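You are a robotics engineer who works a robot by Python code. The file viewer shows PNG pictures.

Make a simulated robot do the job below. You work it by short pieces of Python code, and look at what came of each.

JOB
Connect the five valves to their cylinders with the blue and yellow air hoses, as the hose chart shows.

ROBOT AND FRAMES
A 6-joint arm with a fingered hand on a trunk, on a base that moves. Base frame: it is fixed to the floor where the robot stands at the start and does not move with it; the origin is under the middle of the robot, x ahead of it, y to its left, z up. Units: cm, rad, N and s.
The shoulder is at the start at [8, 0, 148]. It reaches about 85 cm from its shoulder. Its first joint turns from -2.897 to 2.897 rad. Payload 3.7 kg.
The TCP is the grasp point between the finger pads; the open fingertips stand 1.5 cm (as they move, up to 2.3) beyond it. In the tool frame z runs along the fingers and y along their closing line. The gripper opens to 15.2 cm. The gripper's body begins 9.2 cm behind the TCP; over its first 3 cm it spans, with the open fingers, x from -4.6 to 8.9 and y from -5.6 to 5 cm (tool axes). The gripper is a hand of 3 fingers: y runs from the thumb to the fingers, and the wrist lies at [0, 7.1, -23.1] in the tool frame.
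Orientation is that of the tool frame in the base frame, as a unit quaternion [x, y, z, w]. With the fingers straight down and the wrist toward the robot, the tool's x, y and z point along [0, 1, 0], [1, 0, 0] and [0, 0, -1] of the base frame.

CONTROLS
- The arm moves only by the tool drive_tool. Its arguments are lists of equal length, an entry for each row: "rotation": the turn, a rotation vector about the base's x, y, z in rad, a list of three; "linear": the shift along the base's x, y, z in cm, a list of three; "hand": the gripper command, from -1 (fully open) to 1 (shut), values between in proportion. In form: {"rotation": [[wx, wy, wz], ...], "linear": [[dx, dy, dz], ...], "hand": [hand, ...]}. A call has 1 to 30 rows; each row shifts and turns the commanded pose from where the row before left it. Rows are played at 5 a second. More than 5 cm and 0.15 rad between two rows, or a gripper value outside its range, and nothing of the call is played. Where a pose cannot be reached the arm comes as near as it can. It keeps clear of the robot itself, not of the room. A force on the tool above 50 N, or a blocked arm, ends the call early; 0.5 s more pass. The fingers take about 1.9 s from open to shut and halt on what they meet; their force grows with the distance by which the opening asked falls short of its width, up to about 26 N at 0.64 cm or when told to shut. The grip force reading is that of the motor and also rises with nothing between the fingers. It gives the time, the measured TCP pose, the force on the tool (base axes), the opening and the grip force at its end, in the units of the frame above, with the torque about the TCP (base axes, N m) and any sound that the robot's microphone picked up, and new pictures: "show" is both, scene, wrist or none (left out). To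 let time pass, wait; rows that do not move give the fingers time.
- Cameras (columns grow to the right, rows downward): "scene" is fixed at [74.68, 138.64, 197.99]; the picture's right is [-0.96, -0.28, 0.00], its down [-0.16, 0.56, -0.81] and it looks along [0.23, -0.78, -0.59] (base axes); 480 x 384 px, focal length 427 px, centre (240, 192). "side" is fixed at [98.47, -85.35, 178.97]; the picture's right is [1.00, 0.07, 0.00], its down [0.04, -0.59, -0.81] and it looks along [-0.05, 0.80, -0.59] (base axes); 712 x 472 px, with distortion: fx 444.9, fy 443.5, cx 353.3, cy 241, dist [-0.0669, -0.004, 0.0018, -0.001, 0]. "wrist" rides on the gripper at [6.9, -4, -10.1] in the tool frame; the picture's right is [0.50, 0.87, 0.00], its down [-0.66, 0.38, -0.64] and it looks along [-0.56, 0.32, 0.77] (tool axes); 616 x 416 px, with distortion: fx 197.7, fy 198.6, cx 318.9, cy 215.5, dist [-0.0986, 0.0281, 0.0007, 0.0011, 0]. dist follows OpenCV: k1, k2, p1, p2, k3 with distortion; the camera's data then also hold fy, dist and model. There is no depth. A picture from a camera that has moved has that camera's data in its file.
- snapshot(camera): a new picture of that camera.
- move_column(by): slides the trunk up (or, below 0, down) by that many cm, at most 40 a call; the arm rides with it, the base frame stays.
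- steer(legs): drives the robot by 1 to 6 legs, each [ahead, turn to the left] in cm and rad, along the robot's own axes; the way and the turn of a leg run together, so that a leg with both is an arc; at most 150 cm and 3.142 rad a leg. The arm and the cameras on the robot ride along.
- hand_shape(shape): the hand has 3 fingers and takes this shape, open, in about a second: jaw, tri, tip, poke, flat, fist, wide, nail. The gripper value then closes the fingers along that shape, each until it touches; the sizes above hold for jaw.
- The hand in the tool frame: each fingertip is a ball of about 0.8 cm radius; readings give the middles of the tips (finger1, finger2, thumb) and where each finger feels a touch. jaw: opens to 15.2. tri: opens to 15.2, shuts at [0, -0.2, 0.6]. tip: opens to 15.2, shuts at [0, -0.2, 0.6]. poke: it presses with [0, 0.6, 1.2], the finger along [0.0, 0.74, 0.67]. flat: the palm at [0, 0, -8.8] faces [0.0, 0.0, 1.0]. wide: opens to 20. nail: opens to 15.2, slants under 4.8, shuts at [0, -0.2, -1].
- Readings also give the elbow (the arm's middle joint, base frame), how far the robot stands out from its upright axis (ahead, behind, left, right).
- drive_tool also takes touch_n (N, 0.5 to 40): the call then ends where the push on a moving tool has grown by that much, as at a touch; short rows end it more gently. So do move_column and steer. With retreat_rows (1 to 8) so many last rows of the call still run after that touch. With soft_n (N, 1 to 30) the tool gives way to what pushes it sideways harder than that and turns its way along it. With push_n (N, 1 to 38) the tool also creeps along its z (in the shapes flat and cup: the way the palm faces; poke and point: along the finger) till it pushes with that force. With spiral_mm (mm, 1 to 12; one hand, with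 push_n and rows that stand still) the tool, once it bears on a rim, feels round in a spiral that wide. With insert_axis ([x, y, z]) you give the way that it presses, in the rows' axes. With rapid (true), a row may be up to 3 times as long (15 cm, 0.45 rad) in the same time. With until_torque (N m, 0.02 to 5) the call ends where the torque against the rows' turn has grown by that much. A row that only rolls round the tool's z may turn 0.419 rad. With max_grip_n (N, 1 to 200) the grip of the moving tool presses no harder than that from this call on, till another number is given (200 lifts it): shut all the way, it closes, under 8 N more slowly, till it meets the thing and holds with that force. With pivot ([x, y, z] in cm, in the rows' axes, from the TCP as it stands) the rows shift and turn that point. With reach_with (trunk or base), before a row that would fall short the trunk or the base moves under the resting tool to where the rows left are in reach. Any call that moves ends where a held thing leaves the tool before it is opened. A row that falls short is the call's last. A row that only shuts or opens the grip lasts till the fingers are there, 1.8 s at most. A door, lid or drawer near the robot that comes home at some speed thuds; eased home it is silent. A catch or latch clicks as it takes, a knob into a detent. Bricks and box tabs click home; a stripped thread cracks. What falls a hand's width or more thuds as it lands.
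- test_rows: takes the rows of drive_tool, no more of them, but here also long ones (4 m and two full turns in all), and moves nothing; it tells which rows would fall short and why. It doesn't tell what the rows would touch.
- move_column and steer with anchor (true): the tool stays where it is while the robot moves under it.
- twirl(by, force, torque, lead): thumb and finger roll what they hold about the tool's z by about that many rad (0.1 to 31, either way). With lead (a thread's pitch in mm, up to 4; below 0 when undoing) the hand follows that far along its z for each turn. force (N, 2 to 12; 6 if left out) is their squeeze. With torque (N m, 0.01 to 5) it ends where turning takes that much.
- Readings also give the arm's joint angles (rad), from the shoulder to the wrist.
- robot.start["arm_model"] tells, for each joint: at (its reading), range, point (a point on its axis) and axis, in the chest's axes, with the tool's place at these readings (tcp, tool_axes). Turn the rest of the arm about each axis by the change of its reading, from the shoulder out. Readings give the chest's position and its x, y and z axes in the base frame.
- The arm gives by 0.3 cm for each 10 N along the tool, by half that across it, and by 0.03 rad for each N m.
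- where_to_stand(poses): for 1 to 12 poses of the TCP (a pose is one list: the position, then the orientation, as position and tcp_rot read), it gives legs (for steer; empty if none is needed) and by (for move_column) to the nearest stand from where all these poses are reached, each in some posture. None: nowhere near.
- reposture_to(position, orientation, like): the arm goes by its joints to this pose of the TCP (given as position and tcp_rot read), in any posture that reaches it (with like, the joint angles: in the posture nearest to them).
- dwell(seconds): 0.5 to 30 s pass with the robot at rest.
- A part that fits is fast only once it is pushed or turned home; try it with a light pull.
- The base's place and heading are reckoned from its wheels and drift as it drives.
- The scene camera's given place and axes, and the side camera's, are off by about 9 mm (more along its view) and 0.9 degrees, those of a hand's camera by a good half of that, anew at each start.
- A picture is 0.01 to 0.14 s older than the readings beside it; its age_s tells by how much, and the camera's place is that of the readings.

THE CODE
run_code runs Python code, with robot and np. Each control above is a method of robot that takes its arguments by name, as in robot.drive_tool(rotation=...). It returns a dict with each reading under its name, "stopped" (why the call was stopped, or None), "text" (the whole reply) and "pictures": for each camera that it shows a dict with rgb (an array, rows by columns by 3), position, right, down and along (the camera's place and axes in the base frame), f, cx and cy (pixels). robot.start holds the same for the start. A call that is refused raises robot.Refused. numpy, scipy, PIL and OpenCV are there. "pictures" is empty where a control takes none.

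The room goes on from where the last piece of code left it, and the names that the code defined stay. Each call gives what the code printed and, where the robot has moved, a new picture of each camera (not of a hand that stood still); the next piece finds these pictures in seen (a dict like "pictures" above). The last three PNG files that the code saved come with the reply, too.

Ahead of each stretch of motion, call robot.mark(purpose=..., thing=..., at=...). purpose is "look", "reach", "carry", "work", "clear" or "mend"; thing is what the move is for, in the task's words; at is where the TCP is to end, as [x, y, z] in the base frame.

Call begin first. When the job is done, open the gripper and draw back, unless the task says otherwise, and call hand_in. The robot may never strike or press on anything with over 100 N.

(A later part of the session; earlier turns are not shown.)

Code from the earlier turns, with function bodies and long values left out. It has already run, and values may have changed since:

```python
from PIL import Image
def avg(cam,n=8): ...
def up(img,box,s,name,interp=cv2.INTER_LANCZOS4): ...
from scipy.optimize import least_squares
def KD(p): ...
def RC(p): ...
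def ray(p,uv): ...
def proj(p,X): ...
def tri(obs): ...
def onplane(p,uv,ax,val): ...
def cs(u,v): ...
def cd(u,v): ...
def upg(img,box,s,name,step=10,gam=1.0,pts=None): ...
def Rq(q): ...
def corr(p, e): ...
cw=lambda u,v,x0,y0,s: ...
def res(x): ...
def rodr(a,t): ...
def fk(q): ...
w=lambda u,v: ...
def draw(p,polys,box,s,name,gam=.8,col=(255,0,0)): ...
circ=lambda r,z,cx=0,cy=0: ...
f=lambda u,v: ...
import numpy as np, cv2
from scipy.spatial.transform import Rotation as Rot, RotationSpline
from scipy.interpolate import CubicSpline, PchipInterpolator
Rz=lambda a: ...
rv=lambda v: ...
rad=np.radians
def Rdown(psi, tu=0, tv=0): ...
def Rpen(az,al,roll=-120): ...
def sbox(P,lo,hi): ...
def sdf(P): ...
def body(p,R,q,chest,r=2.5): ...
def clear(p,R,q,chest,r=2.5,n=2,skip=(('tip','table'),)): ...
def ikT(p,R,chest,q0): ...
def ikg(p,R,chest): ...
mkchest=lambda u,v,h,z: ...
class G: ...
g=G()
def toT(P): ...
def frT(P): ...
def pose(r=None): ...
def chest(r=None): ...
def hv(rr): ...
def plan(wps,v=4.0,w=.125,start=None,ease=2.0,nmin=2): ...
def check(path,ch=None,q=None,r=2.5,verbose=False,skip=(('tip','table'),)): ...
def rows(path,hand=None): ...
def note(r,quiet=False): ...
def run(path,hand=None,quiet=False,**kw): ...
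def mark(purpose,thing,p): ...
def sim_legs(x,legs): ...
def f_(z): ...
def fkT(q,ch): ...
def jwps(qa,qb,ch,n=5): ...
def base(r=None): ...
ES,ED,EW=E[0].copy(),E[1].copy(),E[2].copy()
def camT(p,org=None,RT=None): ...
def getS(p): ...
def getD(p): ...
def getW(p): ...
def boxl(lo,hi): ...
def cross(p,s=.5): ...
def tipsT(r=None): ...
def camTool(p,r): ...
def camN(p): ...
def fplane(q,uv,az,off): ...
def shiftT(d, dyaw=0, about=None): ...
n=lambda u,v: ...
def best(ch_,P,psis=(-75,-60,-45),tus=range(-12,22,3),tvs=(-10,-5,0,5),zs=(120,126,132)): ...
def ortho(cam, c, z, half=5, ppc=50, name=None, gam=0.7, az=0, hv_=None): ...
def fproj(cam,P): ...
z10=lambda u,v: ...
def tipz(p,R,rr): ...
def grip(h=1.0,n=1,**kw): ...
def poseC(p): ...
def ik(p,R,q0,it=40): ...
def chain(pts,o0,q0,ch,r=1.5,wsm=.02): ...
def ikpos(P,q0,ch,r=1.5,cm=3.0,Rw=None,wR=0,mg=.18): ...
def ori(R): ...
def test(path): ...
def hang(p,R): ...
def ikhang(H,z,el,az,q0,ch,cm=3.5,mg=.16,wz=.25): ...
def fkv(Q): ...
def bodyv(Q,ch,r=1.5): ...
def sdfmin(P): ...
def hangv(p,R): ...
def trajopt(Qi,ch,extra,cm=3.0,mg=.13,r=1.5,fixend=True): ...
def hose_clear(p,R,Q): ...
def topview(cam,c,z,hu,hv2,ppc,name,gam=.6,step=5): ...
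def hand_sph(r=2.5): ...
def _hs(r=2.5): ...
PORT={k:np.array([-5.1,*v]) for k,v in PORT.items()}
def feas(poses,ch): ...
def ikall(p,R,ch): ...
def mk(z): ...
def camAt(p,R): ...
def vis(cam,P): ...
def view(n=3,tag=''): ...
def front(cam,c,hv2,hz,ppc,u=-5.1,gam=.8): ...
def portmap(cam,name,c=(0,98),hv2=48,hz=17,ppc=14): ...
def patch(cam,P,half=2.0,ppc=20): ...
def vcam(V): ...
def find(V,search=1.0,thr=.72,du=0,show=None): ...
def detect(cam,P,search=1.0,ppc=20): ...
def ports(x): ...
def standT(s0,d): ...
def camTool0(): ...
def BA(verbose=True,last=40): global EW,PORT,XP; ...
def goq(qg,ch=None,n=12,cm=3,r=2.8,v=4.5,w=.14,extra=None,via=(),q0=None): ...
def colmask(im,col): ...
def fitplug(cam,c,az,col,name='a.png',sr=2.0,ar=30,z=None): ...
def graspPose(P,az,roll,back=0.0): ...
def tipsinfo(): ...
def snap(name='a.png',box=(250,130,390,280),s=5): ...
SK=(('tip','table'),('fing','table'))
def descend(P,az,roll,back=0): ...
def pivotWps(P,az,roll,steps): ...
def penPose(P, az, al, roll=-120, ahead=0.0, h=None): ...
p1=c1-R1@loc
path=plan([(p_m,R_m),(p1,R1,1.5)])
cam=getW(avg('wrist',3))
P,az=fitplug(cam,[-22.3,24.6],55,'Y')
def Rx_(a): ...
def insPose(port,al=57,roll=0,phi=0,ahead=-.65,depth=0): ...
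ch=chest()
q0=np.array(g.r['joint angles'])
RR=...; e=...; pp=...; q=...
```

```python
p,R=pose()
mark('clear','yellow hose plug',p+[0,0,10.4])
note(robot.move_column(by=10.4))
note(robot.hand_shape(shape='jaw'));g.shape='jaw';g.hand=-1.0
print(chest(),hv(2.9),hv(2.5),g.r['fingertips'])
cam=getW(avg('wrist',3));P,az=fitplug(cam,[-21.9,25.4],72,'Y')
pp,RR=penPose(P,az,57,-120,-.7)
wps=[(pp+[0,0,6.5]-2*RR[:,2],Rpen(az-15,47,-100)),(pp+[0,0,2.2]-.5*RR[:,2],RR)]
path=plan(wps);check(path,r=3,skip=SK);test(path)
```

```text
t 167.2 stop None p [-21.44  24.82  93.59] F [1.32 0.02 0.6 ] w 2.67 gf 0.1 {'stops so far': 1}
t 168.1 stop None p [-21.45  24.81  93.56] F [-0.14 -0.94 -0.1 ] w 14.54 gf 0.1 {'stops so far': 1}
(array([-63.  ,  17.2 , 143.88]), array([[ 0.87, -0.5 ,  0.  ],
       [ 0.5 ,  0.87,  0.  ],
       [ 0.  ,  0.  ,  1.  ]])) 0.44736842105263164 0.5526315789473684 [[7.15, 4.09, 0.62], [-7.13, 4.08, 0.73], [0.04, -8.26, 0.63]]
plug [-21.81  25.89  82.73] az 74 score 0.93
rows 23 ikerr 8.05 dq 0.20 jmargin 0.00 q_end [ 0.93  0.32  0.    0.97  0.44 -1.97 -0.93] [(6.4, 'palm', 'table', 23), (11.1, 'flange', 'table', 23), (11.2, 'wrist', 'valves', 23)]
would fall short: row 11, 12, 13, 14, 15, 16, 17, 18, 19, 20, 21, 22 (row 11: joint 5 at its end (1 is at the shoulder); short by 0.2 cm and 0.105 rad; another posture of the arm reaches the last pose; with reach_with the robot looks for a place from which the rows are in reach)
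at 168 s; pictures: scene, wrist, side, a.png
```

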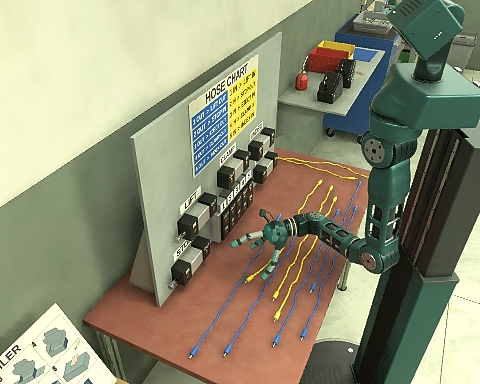

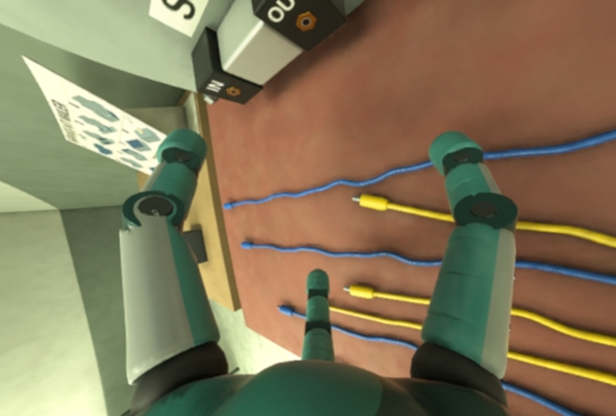

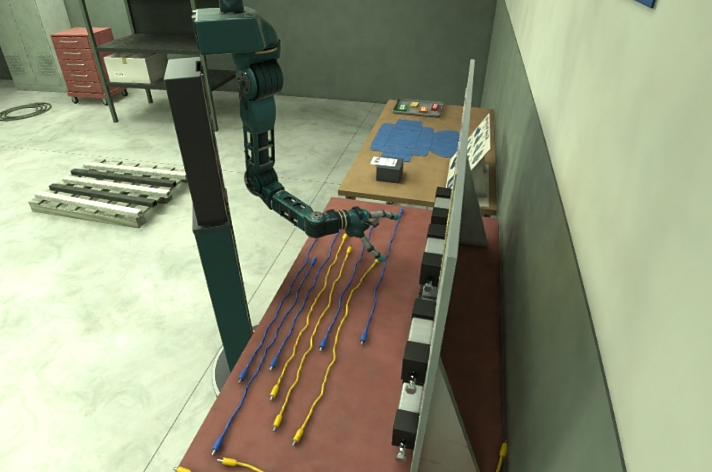

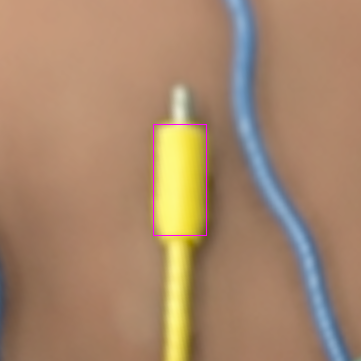

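```python
def qof(p,R,q0=None,ch=None):
    ch=ch or chest()
    if q0 is not None:
        q,e=ikT(p,R,ch,q0)
        if e<.05: return q
    qs=ikall(p,R,ch); return qs[0] if len(qs) else None
def jpath(keys,n=8,ch=None):
    ch=ch or chest();key=np.array([g.r['joint angles'],*keys],float)
    Q=PchipInterpolator(np.arange(len(key)),key)(np.linspace(0,len(key)-1,n+1));p,R,_,_=bodyv(Q,ch,2.0)
    return [(a,b) for a,b in zip(p[1:],R[1:])]
ph=pp+[0,0,2.0]
qg=qof(ph,RR);print(qg,g.r['joint angles'])
wps=jpath([qg],6);wps[-1]=(ph,RR)
for w_ in wps:print(w_[0].round(1),w_[1][:,2].round(2))
path=plan(wps);check(path,r=3,skip=SK);test(path)
```

```text
[ 0.91  0.32  0.    0.94  0.45 -1.95 -0.93] [1.035, -0.267, 0.0, 1.744, 1.552, -1.173, 1.487]
[-19.6  22.3  89.4] [ 0.6   0.28 -0.75]
[-17.7  21.   86.9] [ 0.65  0.21 -0.73]
[-16.5  21.2  85.5] [ 0.69  0.27 -0.67]
[-16.6  22.5  84.7] [ 0.65  0.43 -0.63]
[-18.5  24.2  84.7] [ 0.49  0.64 -0.59]
[-22.   25.2  85.8] [ 0.23  0.81 -0.54]
rows 24 ikerr 0.01 dq 0.12 jmargin 0.06 q_end [ 0.91  0.32  0.    0.94  0.45 -1.95 -0.93] [(5.4, 'palm', 'table', 20), (8.2, 'tip', 'STOP', 14), (8.8, 'fing', 'STOP', 15)]
every row is in reach
at 168 s; pictures: scene, wrist, side
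```

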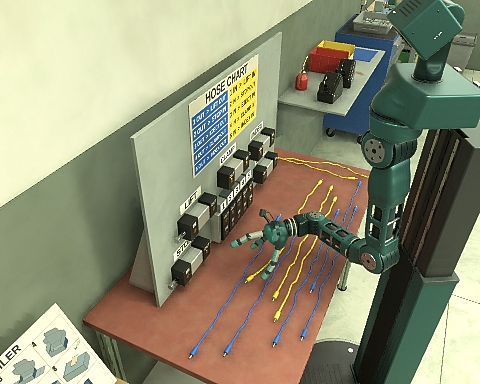

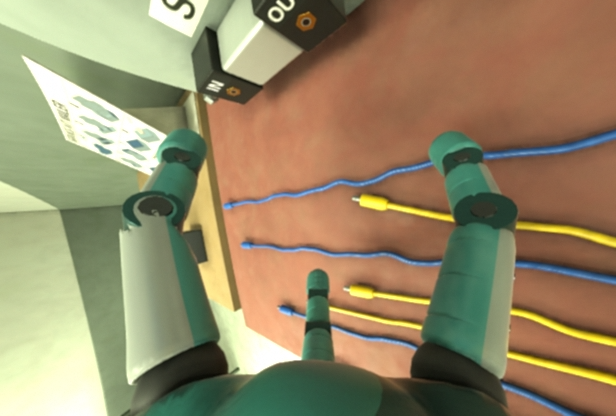

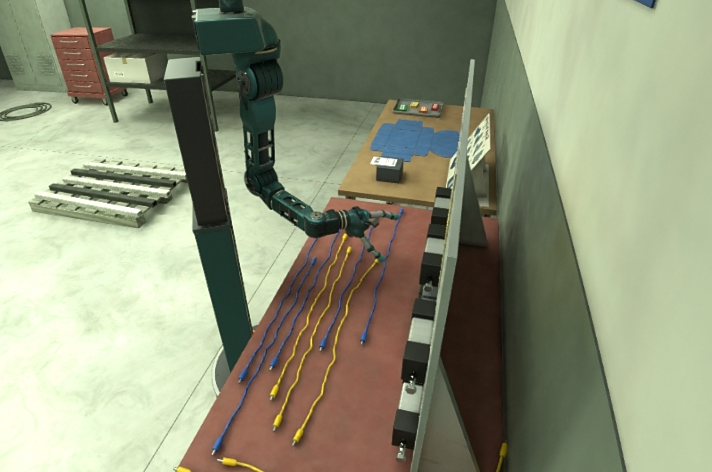

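```python
p0,R0=pose()
ts=[.25,.45,.62,.77,.9,1]
w2=[(p0+(ph-p0)*t,w_[1]) for t,w_ in zip(ts,wps)]
path=plan(w2,w=.14);check(path,r=3);test(path)
```

```text
rows 22 ikerr 0.01 dq 0.15 jmargin 0.05 q_end [ 0.91  0.32  0.    0.94  0.45 -1.95 -0.93] [(1.9, 'fing', 'table', 22), (5.9, 'palm', 'table', 22), (10.7, 'flange', 'table', 22)]
every row is in reach
at 168 s; pictures: scene, wrist, side
```

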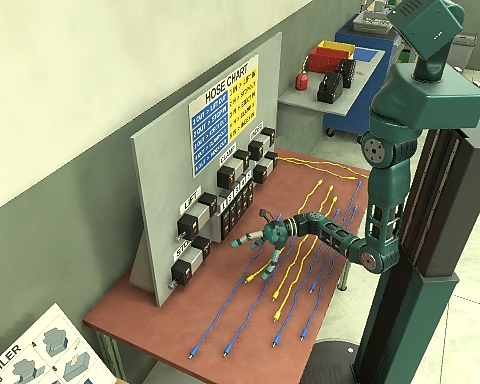

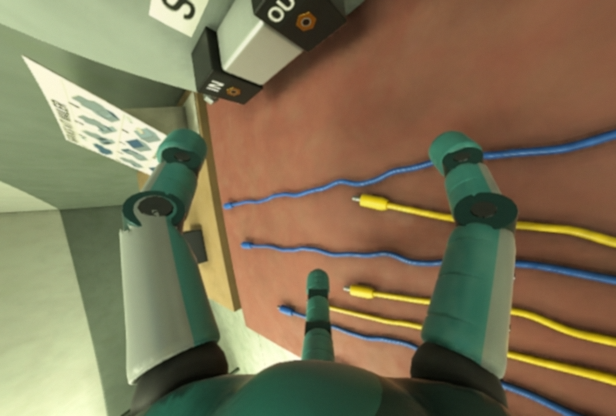

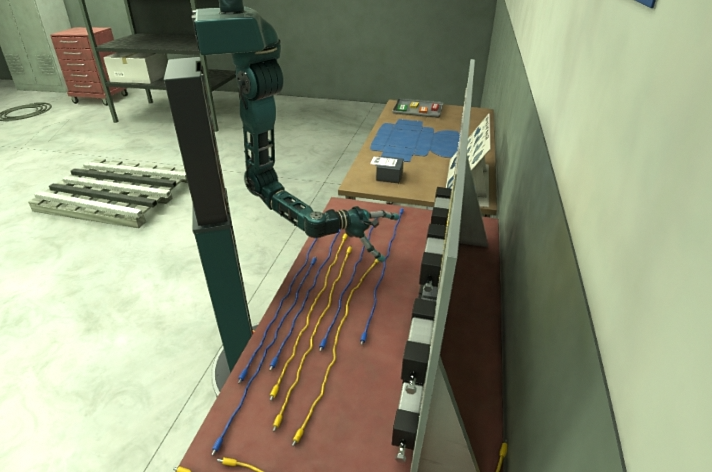

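```python
mark('reach','yellow hose plug',pp)
run(path,hand=hv(2.5))
cam=getW(avg('wrist',3));P,az=fitplug(cam,P[:2],az,'Y');print(tipsT());snap('b.png',(230,130,430,300),5)
```

```text
t 173.2 stop None p [-22.11  25.17  85.82] F [-0.71 -0.02 -1.2 ] w 3.35 gf 0.0 {"joints allow a turn about the tool's z of": [0.524, -2.094], 'stops so far': 1}
   off target [-0.1  -0.02  0.05] ang 0.007
plug [-21.67  25.69  82.73] az 70 score 0.90
[[-21.69  26.93  87.59]
 [-20.04  24.44  84.45]
 [-24.38  25.5   84.46]]
at 173 s; pictures: scene, wrist, side, a.png, b.png
```

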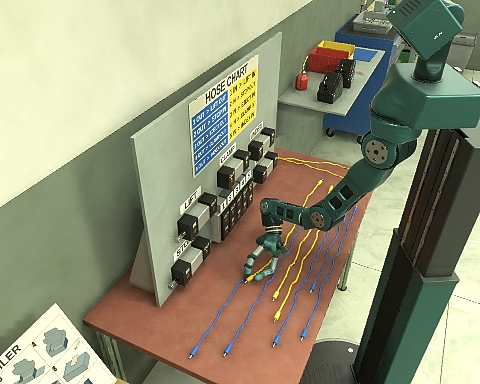

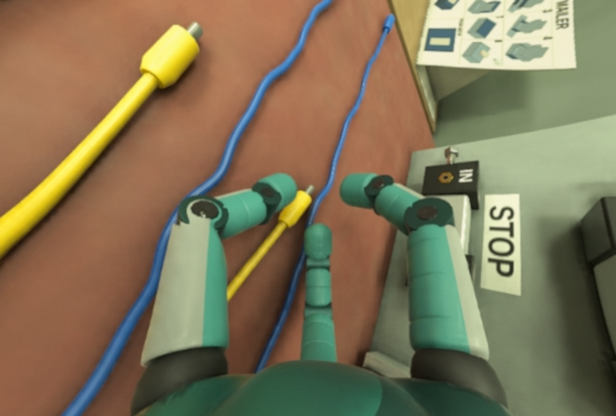

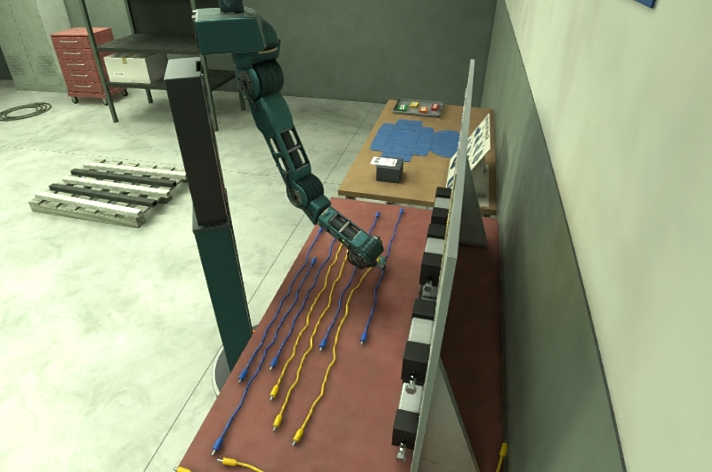

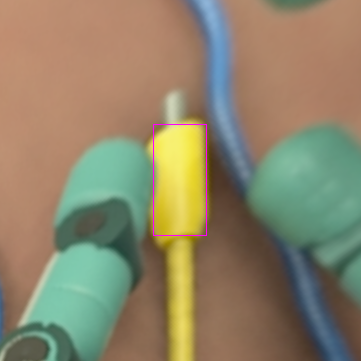

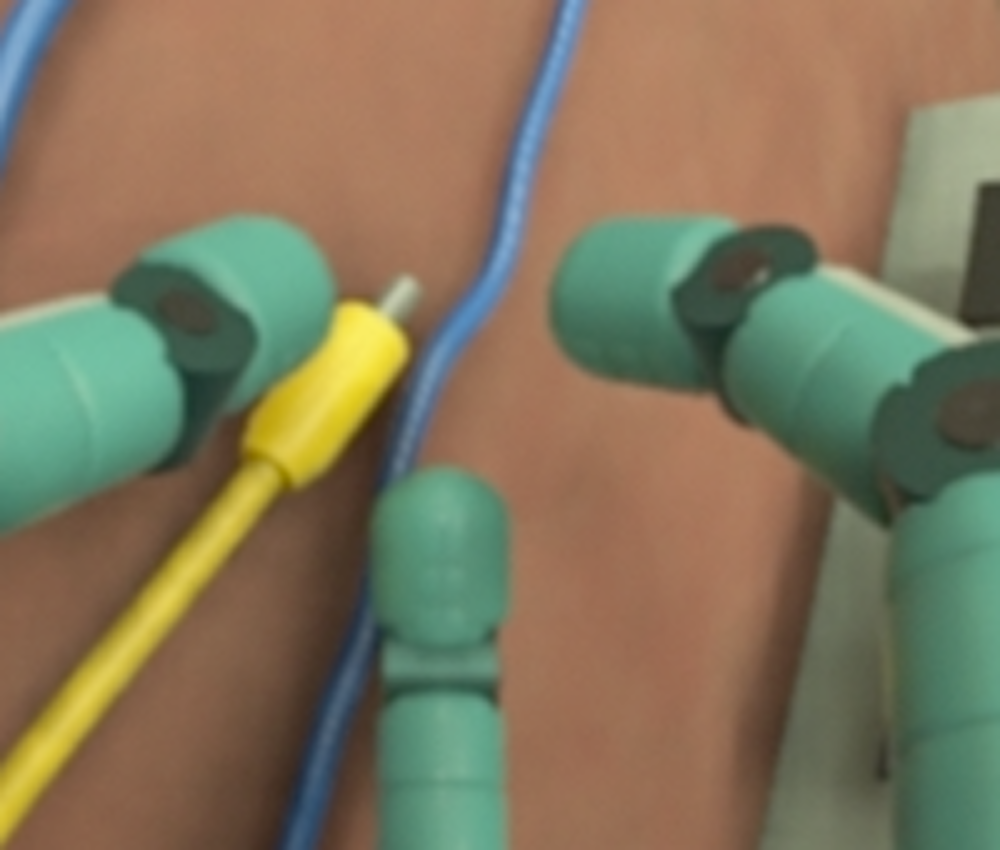

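```python
from scipy.spatial import ConvexHull
def masks(rgb,col):
    f=rgb.astype(np.float32);R_,G_,B_=f[...,0],f[...,1],f[...,2];S=R_+G_+B_+30
    fing=((G_-R_)/S>.03)&((B_-G_)/S<.015)&((G_-B_)/S<.17)
    m=np.clip(((G_-B_)/S-.07)/.17,0,1) if col=='Y' else np.clip(((B_-G_)/S+.05)/.17,0,1)
    return m,fing
def rings(X,d,sr):
    a=np.cross(d,[.3,.2,1]);a/=np.linalg.norm(a);b=np.cross(d,a);t=np.linspace(0,2*np.pi,16,endpoint=False)
    return np.concatenate([X+s*d+r*(np.cos(t)[:,None]*a+np.sin(t)[:,None]*b) for s,r in sr])
BODY=[(1.55,.70),(1.45,.735),(-1.05,.735),(-1.55,.52)];HOSE=[(-1.5,.31),(-3.6,.31)];STEM=[(1.55,.3),(2.7,.3)]
def sdpoly(cam,P3,px):
    uv=fproj(cam,P3);E=ConvexHull(uv).equations;return (px@E[:,:2].T+E[:,2]).max(1)
def dvec(az,el=0): return np.array([np.cos(rad(az))*np.cos(rad(el)),np.sin(rad(az))*np.cos(rad(el)),np.sin(rad(el))])
def prep(cam,X,d,col,pad=9):
    uv=fproj(cam,rings(X,d,BODY+[(-2.8,.31)]));x0,y0=np.maximum(uv.min(0)-pad,0).astype(int);x1,y1=np.minimum(uv.max(0)+pad,[615,415]).astype(int)
    m,fg=masks(cam['rgb'],col);fg=cv2.dilate(cv2.morphologyEx(fg.astype(np.uint8),cv2.MORPH_OPEN,np.ones((3,3))),np.ones((5,5)))>0
    xx,yy=np.meshgrid(np.arange(x0,x1),np.arange(y0,y1));px=np.c_[xx.ravel(),yy.ravel()].astype(float)
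    ok=~fg[yy,xx].ravel()&(np.minimum(sdpoly(cam,rings(X,d,BODY),px),sdpoly(cam,rings(X,d,[(-1.5,.31),(-2.6,.31)]),px)+3)<pad)
    return px[ok],m[yy,xx].ravel()[ok]
def silres(cam,X,d,px,m):
    sd=np.minimum(sdpoly(cam,rings(X,d,BODY),px),sdpoly(cam,rings(X,d,HOSE),px));return 1/(1+np.exp(np.clip(sd/.6,-30,30)))-m
def overlay(cam,X,d,name='a.png',s=7,half=50,extra=()):
    c=fproj(cam,X).astype(int);x0=int(np.clip(c[0]-half,0,616-2*half));y0=int(np.clip(c[1]-half,0,416-2*half))
    im=cv2.resize((255*(cam['rgb'][y0:y0+2*half,x0:x0+2*half]/255.)**.8).astype(np.uint8),None,fx=s,fy=s,interpolation=cv2.INTER_CUBIC).copy()
    for part in [rings(X,d,BODY),rings(X,d,STEM),rings(X,d,HOSE),*extra]:
        uv=fproj(cam,part);h=(uv[ConvexHull(uv).vertices]-[x0,y0]+.5)*s-.5;cv2.polylines(im,[np.round(h*8).astype(np.int32)],True,(255,0,255),1,cv2.LINE_AA,3)
    if name:Image.fromarray(im).save(name)
    return im
def fit3(cam,P,az,col,name='a.png'):
    x=np.array([P[0],P[1],az/30.])
    for it in range(2):
        px,m=prep(cam,np.r_[x[:2],82.735],dvec(x[2]*30),col,9-3*it)
        s=least_squares(lambda x:silres(cam,np.r_[x[:2],82.735],dvec(x[2]*30),px,m),x,diff_step=None,loss='soft_l1',f_scale=.3);x=s.x
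    P=np.r_[x[:2],82.735];overlay(cam,P,dvec(x[2]*30),name);print('fit3',P,'az %.1f rms %.2f'%(x[2]*30,np.sqrt((s.fun**2).mean())));return P,x[2]*30
P,az=fit3(cam,P,73,'Y')
```

```text
fit3 [-21.81  25.4   82.73] az 70.5 rms 0.13
at 173 s; pictures: a.png
```

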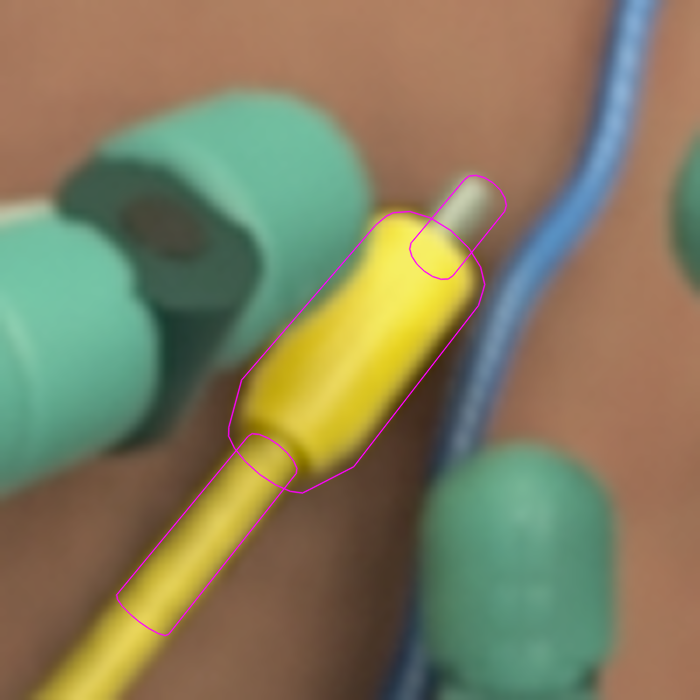

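```python
cam=getW(avg('wrist',6));camH=cam
P2,az2=fit3(cam,[-32.8,29],85,'Y',None)
a=overlay(cam,P2,dvec(az2),None,s=7,half=60)
Image.fromarray(a).save('a.png');print(cam['position'])
```

```text
fit3 [-32.26  28.3   82.73] az 89.1 rms 0.24
[-30.33  21.11  94.32]
at 173 s; pictures: a.png
```

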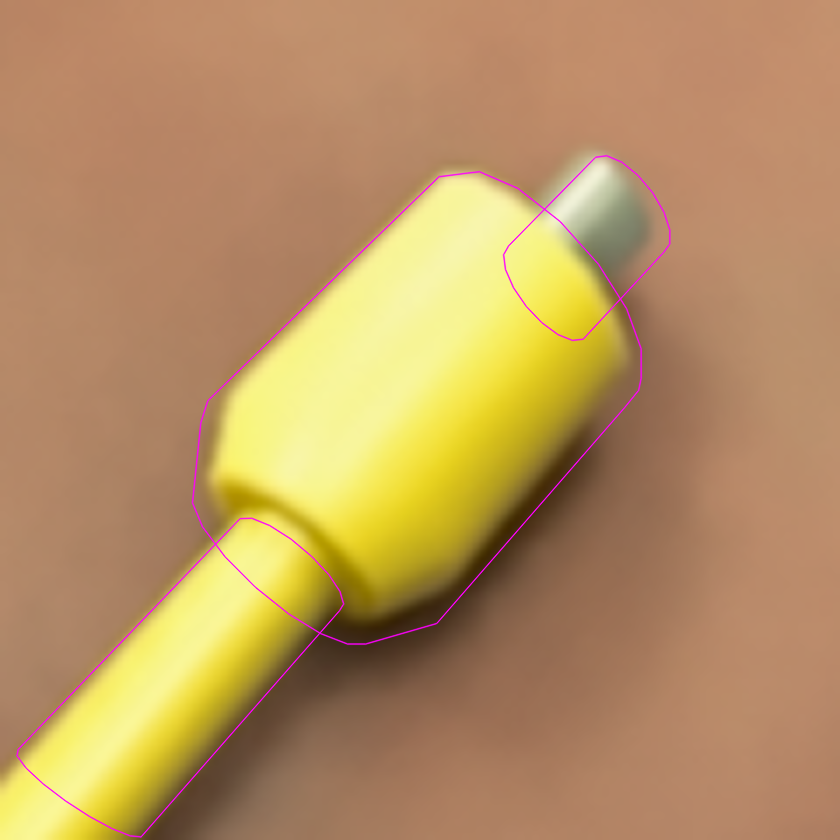

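```python
def masks(rgb,col):
    f=rgb.astype(np.float32);R_,G_,B_=f[...,0],f[...,1],f[...,2];S=R_+G_+B_+30
    fing=((G_-R_)/S>.03)&((B_-G_)/S<.015)&((G_-B_)/S<.17)
    m=np.clip(((G_-B_)-.5*(R_-G_)-10)/105,0,1) if col=='Y' else np.clip(((B_-G_)+.5*(G_-R_)+40)/100,0,1)
    return m,fing
px,m=prep(cam,P2,dvec(az2),'Y',9)
def f(x):
    global BODY,HOSE
    r,L,tl,rr,rh=x[3:8];BODY=[(L/2,r-.04),(L/2-.06,r),(-L/2+tl,r),(-L/2,rr)];HOSE=[(-L/2+.05,rh),(-3.6,rh)]
    return silres(cam,np.r_[x[:2],82+r],dvec(x[2]*30,x[8]*30),px,m)
s=least_squares(f,np.r_[P2[:2],az2/30,.7,2.9,.5,.5,.3,0],loss='soft_l1',f_scale=.3);f(s.x);print(s.x,np.sqrt((s.fun**2).mean()))
STEM=[(s.x[4]/2,.3),(s.x[4]/2+1.2,.3)]
overlay(cam,np.r_[s.x[:2],82+s.x[3]],dvec(s.x[2]*30,s.x[8]*30),'a.png',s=7,half=60)
P,az=fit3(cam,P,az,'Y','b.png')
```

```text
[-32.35  28.5    3.05   0.65   3.13   0.52   0.5    0.27  -0.27] 0.07581392220342055
fit3 [-21.82  25.48  82.73] az 71.7 rms 0.10
at 173 s; pictures: a.png, b.png
```

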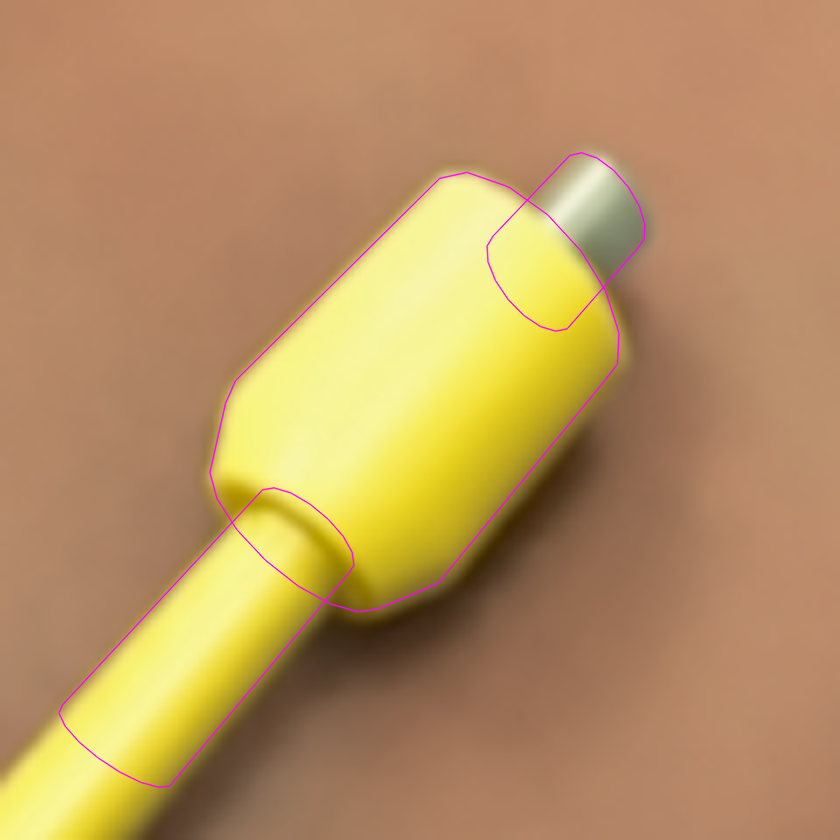

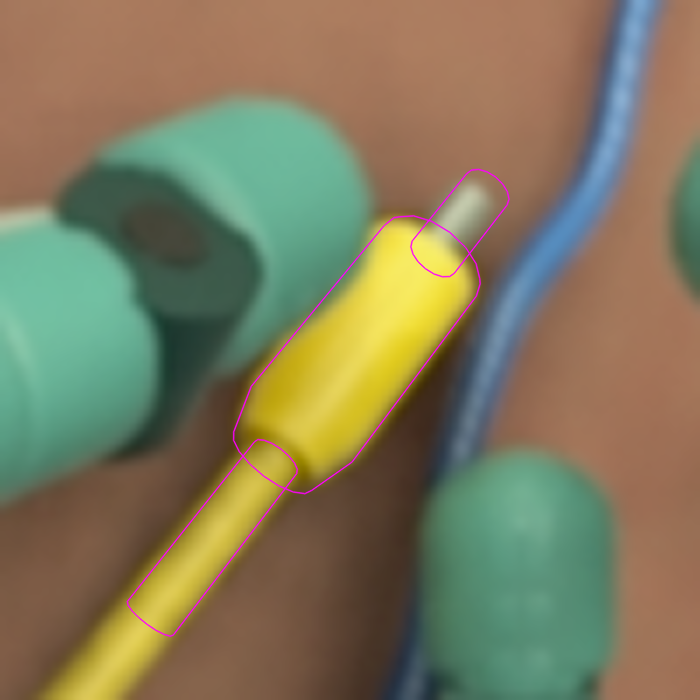

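```python
BODY=[(1.5,.63),(1.44,.67),(-1.0,.67),(-1.5,.5)];HOSE=[(-1.45,.29),(-3.6,.29)];STEM=[(1.5,.3),(2.65,.3)];ZP=82.67
def fit3(cam,P,az,col,name='a.png',z=None):
    z=z or ZP;x=np.array([P[0],P[1],az/30.])
    for it in range(2):
        px,m=prep(cam,np.r_[x[:2],z],dvec(x[2]*30),col,9-3*it)
        s=least_squares(lambda x:silres(cam,np.r_[x[:2],z],dvec(x[2]*30),px,m),x,loss='soft_l1',f_scale=.3);x=s.x
    P=np.r_[x[:2],z];overlay(cam,P,dvec(x[2]*30),name);g.rms=np.sqrt((s.fun**2).mean());print('fit3',P,'az %.1f rms %.2f'%(x[2]*30,g.rms));return P,x[2]*30
P,az=fit3(cam,P,az,'Y',None)
def tipPose(P,az,al,roll,ahead,r,h):
    # TCP pose: the two lower tips (radius r) straddle P+ahead*d with their centres at height h
    R=Rpen(az,al,roll);top=-Rpen(az,al,0)[:,1];c=np.array(P,float)+ahead*dvec(az);c[2]=h
    return c-.62*R[:,2]+.5*r*top,R
def drive(lin,hand=None,rot=None,quiet=False,**kw):
    lin=np.atleast_2d(lin)@g.RT.T;n=len(lin);rot=np.zeros((n,3)) if rot is None else np.atleast_2d(rot)@g.RT.T
    h=[g.hand]*n if hand is None else (list(hand) if np.ndim(hand) else [hand]*n)
    if 'insert_axis' in kw: kw['insert_axis']=(g.RT@np.array(kw['insert_axis'],float)).tolist()
    r=robot.drive_tool(rotation=rot.tolist(),linear=lin.tolist(),hand=[float(a) for a in h],**kw);g.hand=float(h[-1]);note(r,quiet=quiet);return r
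pa,Ra=tipPose(P,az,57,-120,-2.0,2.05,82.95)
path=plan([(pa,Ra,1.0)]);check(path,r=2.05,skip=SK);assert g.ok
run(path,hand=hv(2.05));print(tipsT())
d=dvec(az)
r=drive([d*0]+[d*.45]*3,push_n=2,insert_axis=[0,0,-1]);print(r['text'][:300]);print(tipsT());tipsinfo()
cam=getW(avg('wrist',3));P,az=fit3(cam,P,az,'Y');t=tipsT();print('pinch s,lat',((t[1]+t[2])/2-P)@d,((t[1]+t[2])/2-P)@dvec(az+90))
```

```text
fit3 [-21.77  25.54  82.67] az 71.9 rms 0.08
rows 5 ikerr 0.00 dq 0.03 jmargin 0.06 q_end [ 0.96  0.35  0.    0.83  0.43 -1.87 -0.98] [(4.3, 'palm', 'table', 5), (9.0, 'flange', 'table', 5), (9.8, 'cam', 'table', 5)]
t 174.5 stop None p [-22.25  23.67  84.17] F [ 0.2  -0.57  0.  ] w 2.48 gf 0.0 {"joints allow a turn about the tool's z of": [0.349, -2.094], 'stops so far': 1}
   off target [0.13 0.   0.02] ang 0.001
[[-21.69  25.21  85.53]
 [-20.53  23.1   82.87]
 [-23.98  24.14  82.99]]
t 175.8 stop None p [-21.82  24.95  84.12] F [-0.8  -1.25  3.6 ] w 2.35 gf 0.1 {'touch': [None, [-2.54, 0.83, 1.08], [-0.51, -2.1, 1.62]], "joints allow a turn about the tool's z of": [0.349, -2.094], 'stops so far': 1}
time: 175.8
position: [94.68, 36.1, 84.12]
tcp_rot: [0.61, 0.633, 0.459, -0.132]
force: [-1.0, -1.1, 3.6]
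torque: [0.05, 0.04, 0.0]
grip_width: 2.35
finger_force: 0.1
shape: jaw
fingertips: [[1.76, 0.97, 0.54], [-1.73, 0.99, 0.6], [0.0, -1.88, 0.64]]
touch: [-, [-2.54, 0.83, 1.08], [-0.51, -2.1, 1.6
[[-21.38  26.44  85.51]
 [-20.2   24.38  82.95]
 [-23.36  25.49  82.98]]
   r [2.01 1.99 1.88] z [0.54 0.6  0.64] touch [None, [-2.54, 0.83, 1.08], [-0.51, -2.1, 1.62]]
fit3 [-21.73  25.48  82.67] az 72.9 rms 0.09
pinch s,lat -0.5365108216308961 -0.1167538869360442
at 176 s; pictures: scene, wrist, side, a.png
```

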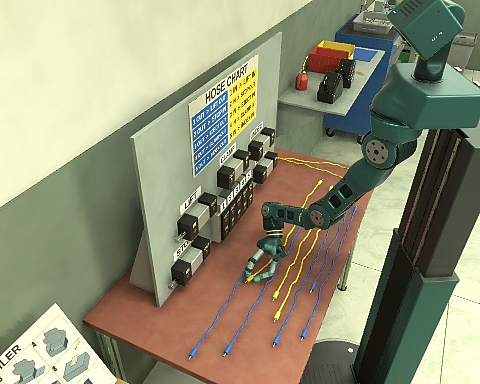

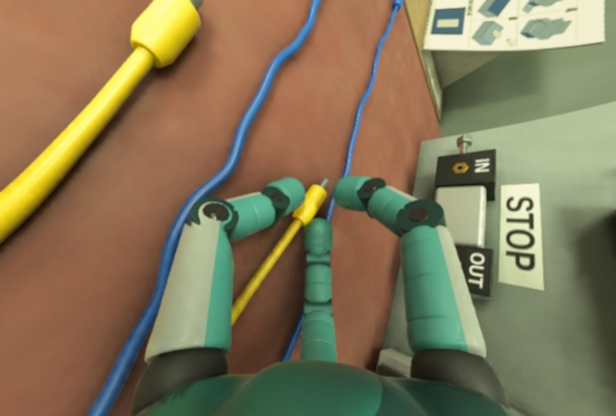

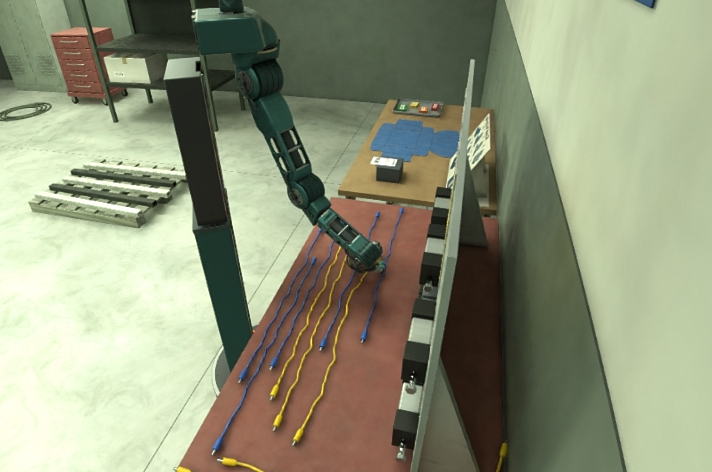

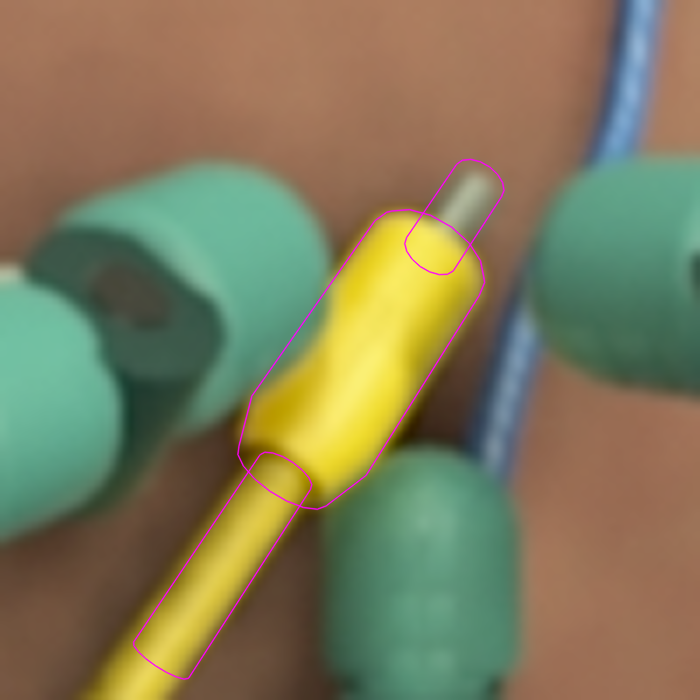

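```python
r=drive([[0,0,0]]*1,hand=1,push_n=2,insert_axis=[0,0,-1],max_grip_n=6)
tipsinfo();print(tipsT(),g.r['fingertips'])
cam=getW(avg('wrist',3));P,az=fit3(cam,P,az,'Y');t=tipsT();print('pinch s,lat',((t[1]+t[2])/2-P)@d,((t[1]+t[2])/2-P)@dvec(az+90))
```

```text
t 176.5 stop None p [-21.7   24.96  84.07] F [0.16 0.23 0.1 ] w 1.09 gf 0.0 {'touch': [None, [-1.19, 0.19, 0.64], [-0.48, -0.96, 0.79]], "joints allow a turn about the tool's z of": [0.349, -2.094], 'stops so far': 1}
   r [1.28 1.57 1.48] z [0.72 0.75 0.72] touch [None, [-1.19, 0.19, 0.64], [-0.48, -0.96, 0.79]]
[[-21.33  26.21  84.75]
 [-20.32  24.74  83.03]
 [-22.86  25.55  83.06]] [[1.12, 0.61, 0.72], [-1.34, 0.82, 0.75], [0.0, -1.48, 0.72]]
fit3 [-21.57  25.58  82.67] az 74.0 rms 0.10
pinch s,lat -0.4210331580328374 -0.10135398704053133
at 177 s; pictures: scene, wrist, side, a.png
```

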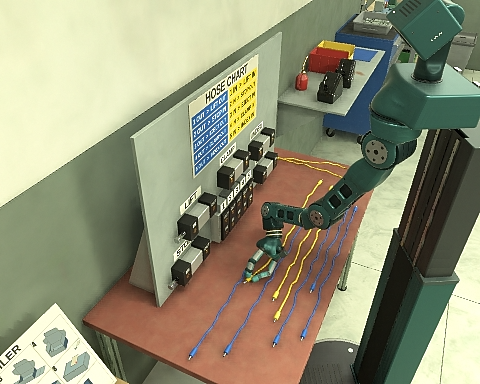

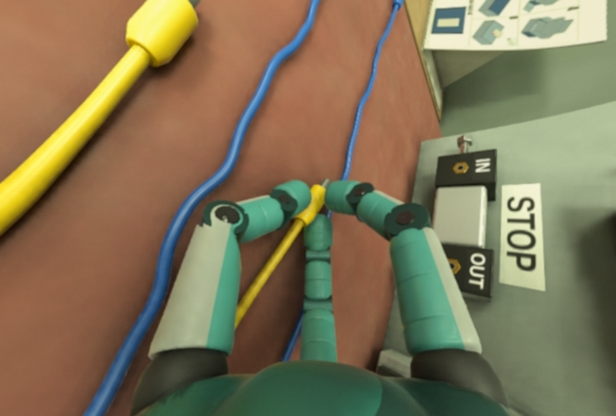

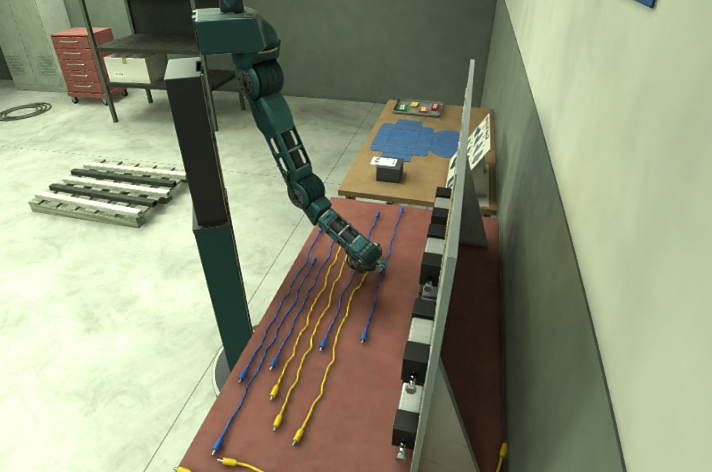

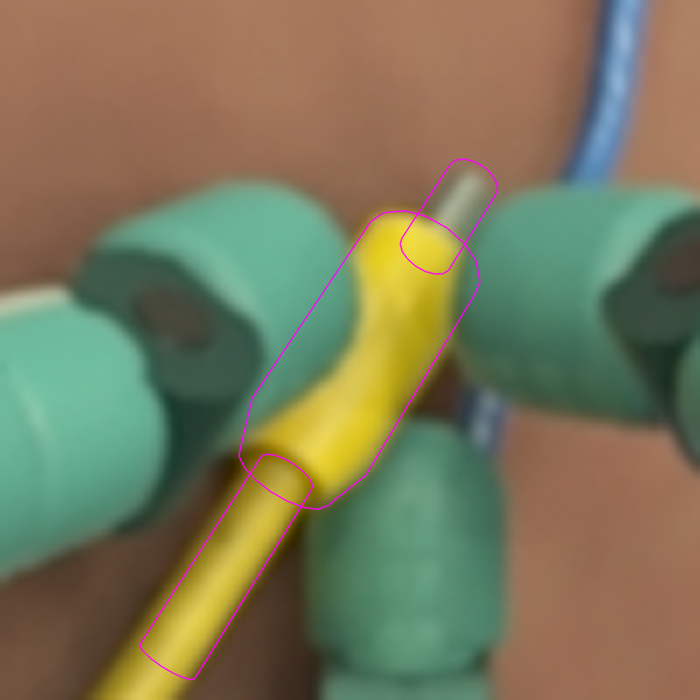

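```python
tipsinfo()
r=drive([[0,0,0]]*2,hand=1)
tipsinfo();print(tipsT(),g.r['fingertips'])
if r['finger_force']>4:
    mark('carry','yellow hose plug',PORT['STOP OUT']-[3,0,0])
    r=drive([[0,0,.3],[0,0,.5],[0,0,.7],[0,0,.7]]);tipsinfo()
snap('a.png',(260,150,380,270),7);
```

```text
r [1.28 1.57 1.48] z [0.72 0.75 0.72] touch [None, [-1.19, 0.19, 0.64], [-0.48, -0.96, 0.79]]
t 177.3 stop None p [-21.7   24.94  84.1 ] F [-0.97  0.95  0.5 ] w 1.1 gf 4.3 {'mean force': [-0.22, -0.02, 0.35], 'touch': [[-0.2, -0.09, 0.71], [-1.11, 0.11, 0.61], [-0.44, -1.07, 0.71]], "joints allow a turn about the tool's z of": [0.349, -2.094], 'stops so far': 1}
   r [0.32 1.52 1.5 ] z [0.36 0.59 0.65] touch [[-0.2, -0.09, 0.71], [-1.11, 0.11, 0.61], [-0.44, -1.07, 0.71]]
[[-21.56  25.4   84.17]
 [-20.44  24.61  83.12]
 [-22.89  25.49  83.13]] [[0.28, 0.15, 0.36], [-1.33, 0.74, 0.59], [0.01, -1.5, 0.65]]
t 178.6 stop None p [-21.88  25.03  86.15] F [-0.38  0.44 -0.1 ] w 1.09 gf 4.1 {'touch': [[-0.05, -0.04, 0.75], [-1.16, 0.13, 0.64], [-0.46, -0.95, 0.66]], "joints allow a turn about the tool's z of": [0.873, -2.269], 'stops so far': 1}
   r [0.39 1.52 1.5 ] z [0.33 0.59 0.65] touch [[-0.05, -0.04, 0.75], [-1.16, 0.13, 0.64], [-0.46, -0.95, 0.66]]
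at 179 s; pictures: scene, wrist, side, a.png
```

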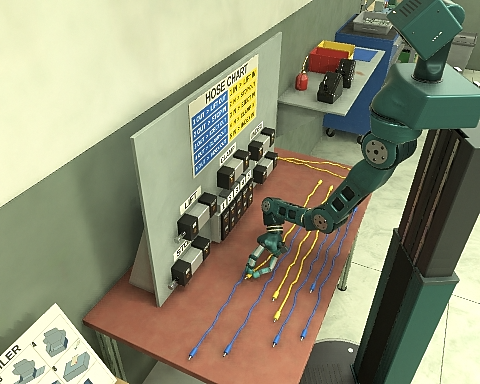

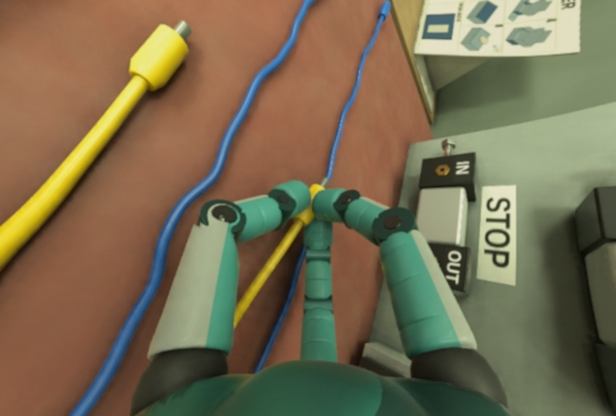

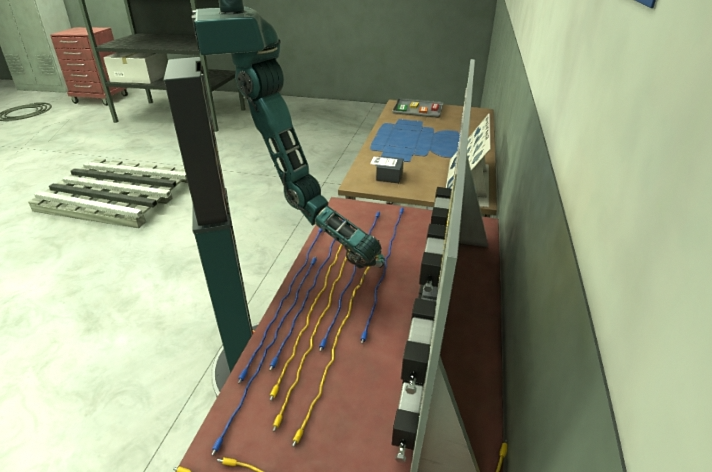

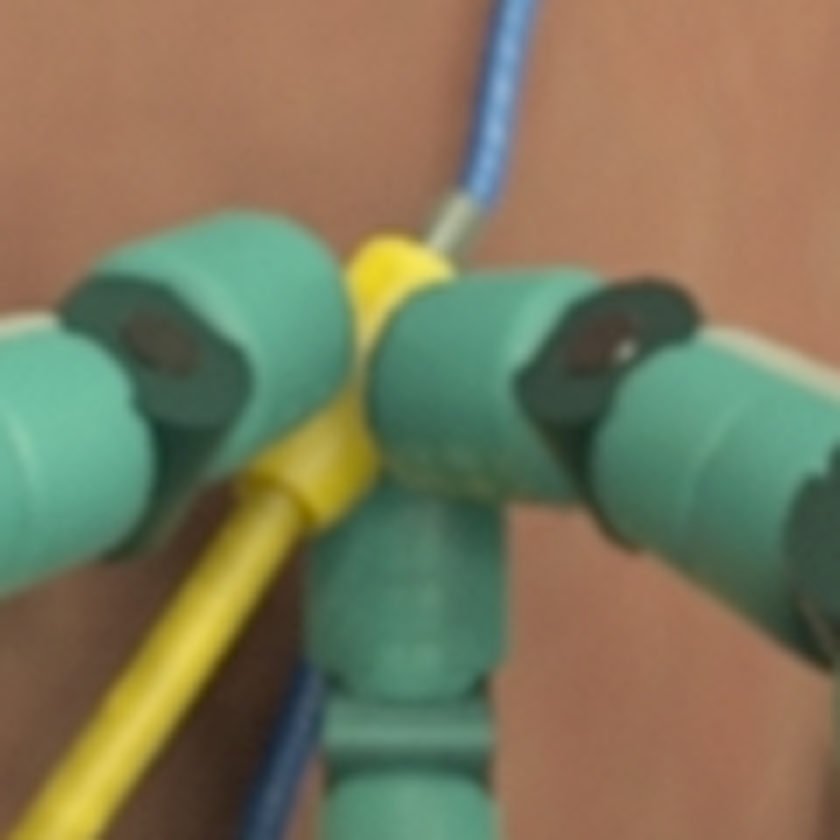

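```python
def camH_(n=4):
    W=avg('wrist',n);c=corr(camTool0(),EW);c=dict(c);c['rgb']=W['rgb'];return c,W
DT0=Rpen(0,57,-120).T@[1,0,0];TOPT=Rpen(0,57,-120).T@[0,0,1];LATT=Rpen(0,57,-120).T@[0,1,0]
def fitHand(col,name='a.png',x0=None,n=4):
    c,W=camH_(n);B=np.array([DT0,LATT,TOPT]);t=np.array(g.r['fingertips']);mid=(t[1]+t[2])/2
    def Xd(x): return mid+x[:3]@B,dvec(x[3]*30,x[4]*30)@B
    xp=np.array([.55,0,-.33,0,0]);x=xp.copy() if x0 is None else np.array(x0)
    for it in range(2):
        px,m=prep(c,*Xd(x),col,8-3*it)
        def f(x):
            X,d=Xd(x);e=(mid-X);e=e-(e@d)*d
            return np.r_[silres(c,X,d,px,m)*.8,(e@LATT)/.05,(e@TOPT-.33)/.2,x[3]*30/4,x[4]*30/8]
        s=least_squares(f,x,loss='soft_l1',f_scale=.5);x=s.x
    X,d=Xd(x);overlay(c,X,d,name,s=8,half=45);g.plug=(X,d);g.px=x
    print('in hand: ahead %.2f lat %.2f up %.2f yaw %.1f pitch %.1f rms %.2f'%(*x[:3],x[3]*30,x[4]*30,np.sqrt((s.fun[:-4]**2).mean())),'tip',X+2.65*d);return X,d
X,d_=fitHand('Y')
```

```text
in hand: ahead 0.61 lat -0.02 up -0.29 yaw -0.7 pitch -4.8 rms 0.13 tip [0.47 0.34 3.62]
at 179 s; pictures: a.png
```

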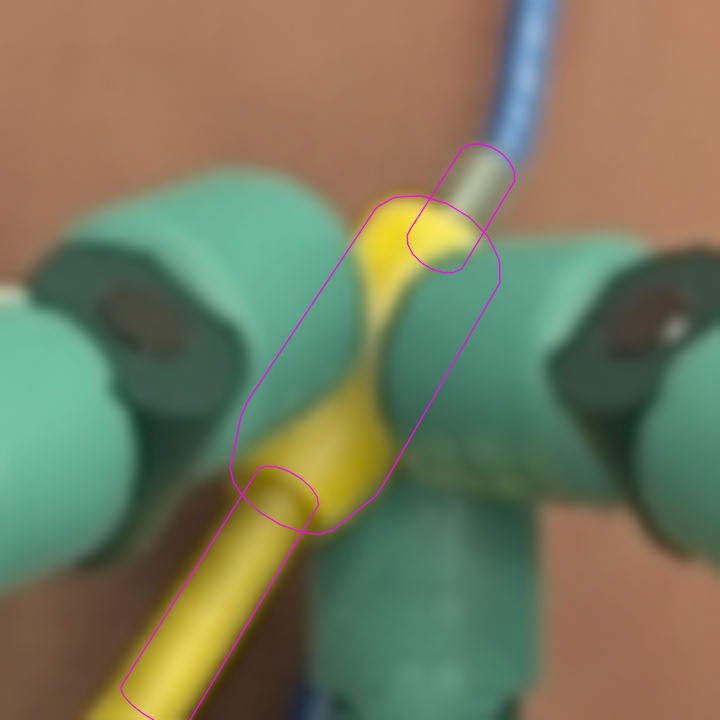

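```python
def alignR(R0,d,t=(1,0,0)):
    a=R0@d;t=np.array(t,float);ax=np.cross(a,t);s=np.linalg.norm(ax)
    return R0 if s<1e-9 else Rot.from_rotvec(ax/s*np.arctan2(s,a@t)).as_matrix()@R0
def insP(Pt,gap,phi=0,R0=None):
    X,d=g.plug;R=alignR(Rx_(phi)@Rpen(0,57,-120) if R0 is None else R0,d);return np.array(Pt)-[gap,0,0]-R@(X+2.65*d),R
pi_,Ri=insP(PORT['STOP OUT'],1.5)
p0,R0=pose()
path=plan([(np.array([-18.5,26,89.0]),Rpen(38,57,-120)),(pi_-[2.5,0,0],Ri),(pi_,Ri,1.5)]);check(path,r=1.6,skip=SK);ok=test(path)
if ok and g.ok:
    mark('carry','yellow hose plug to STOP OUT',pi_)
    run(path,max_grip_n=9);tipsinfo()
    X,d_=fitHand('Y',x0=g.px)
```

```text
rows 16 ikerr 0.01 dq 0.16 jmargin 0.04 q_end [ 0.56 -0.06  0.    1.56  0.76 -1.    0.4 ] [(2.7, 'tip', 'STOP', 16), (3.8, 'fing', 'STOP', 16), (6.3, 'palm', 'table', 0)]
every row is in reach
t 181.9 stop stopped in row 15: the held thing left the tool; the commanded pose is now the measured one p [-12.88  26.57  90.6 ] F [ 0.26  0.25 -0.1 ] w 0.01 gf 0.1 {"joints allow a turn about the tool's z of": [1.571, -4.189], 'heard': 'thud', 'stops so far': 1, 'stopped in row 15': 'the held thing left the tool; the commanded pose is now the measured one'}
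   off target [-2.84  0.02  0.18] ang 0.004
   r [0.61 1.03 1.08] z [0.74 0.73 0.64] touch None
in hand: ahead 0.78 lat -0.21 up -0.31 yaw -15.8 pitch 4.7 rms 0.05 tip [0.59 1.38 3.52]
at 182 s; pictures: scene, wrist, side, a.png
```

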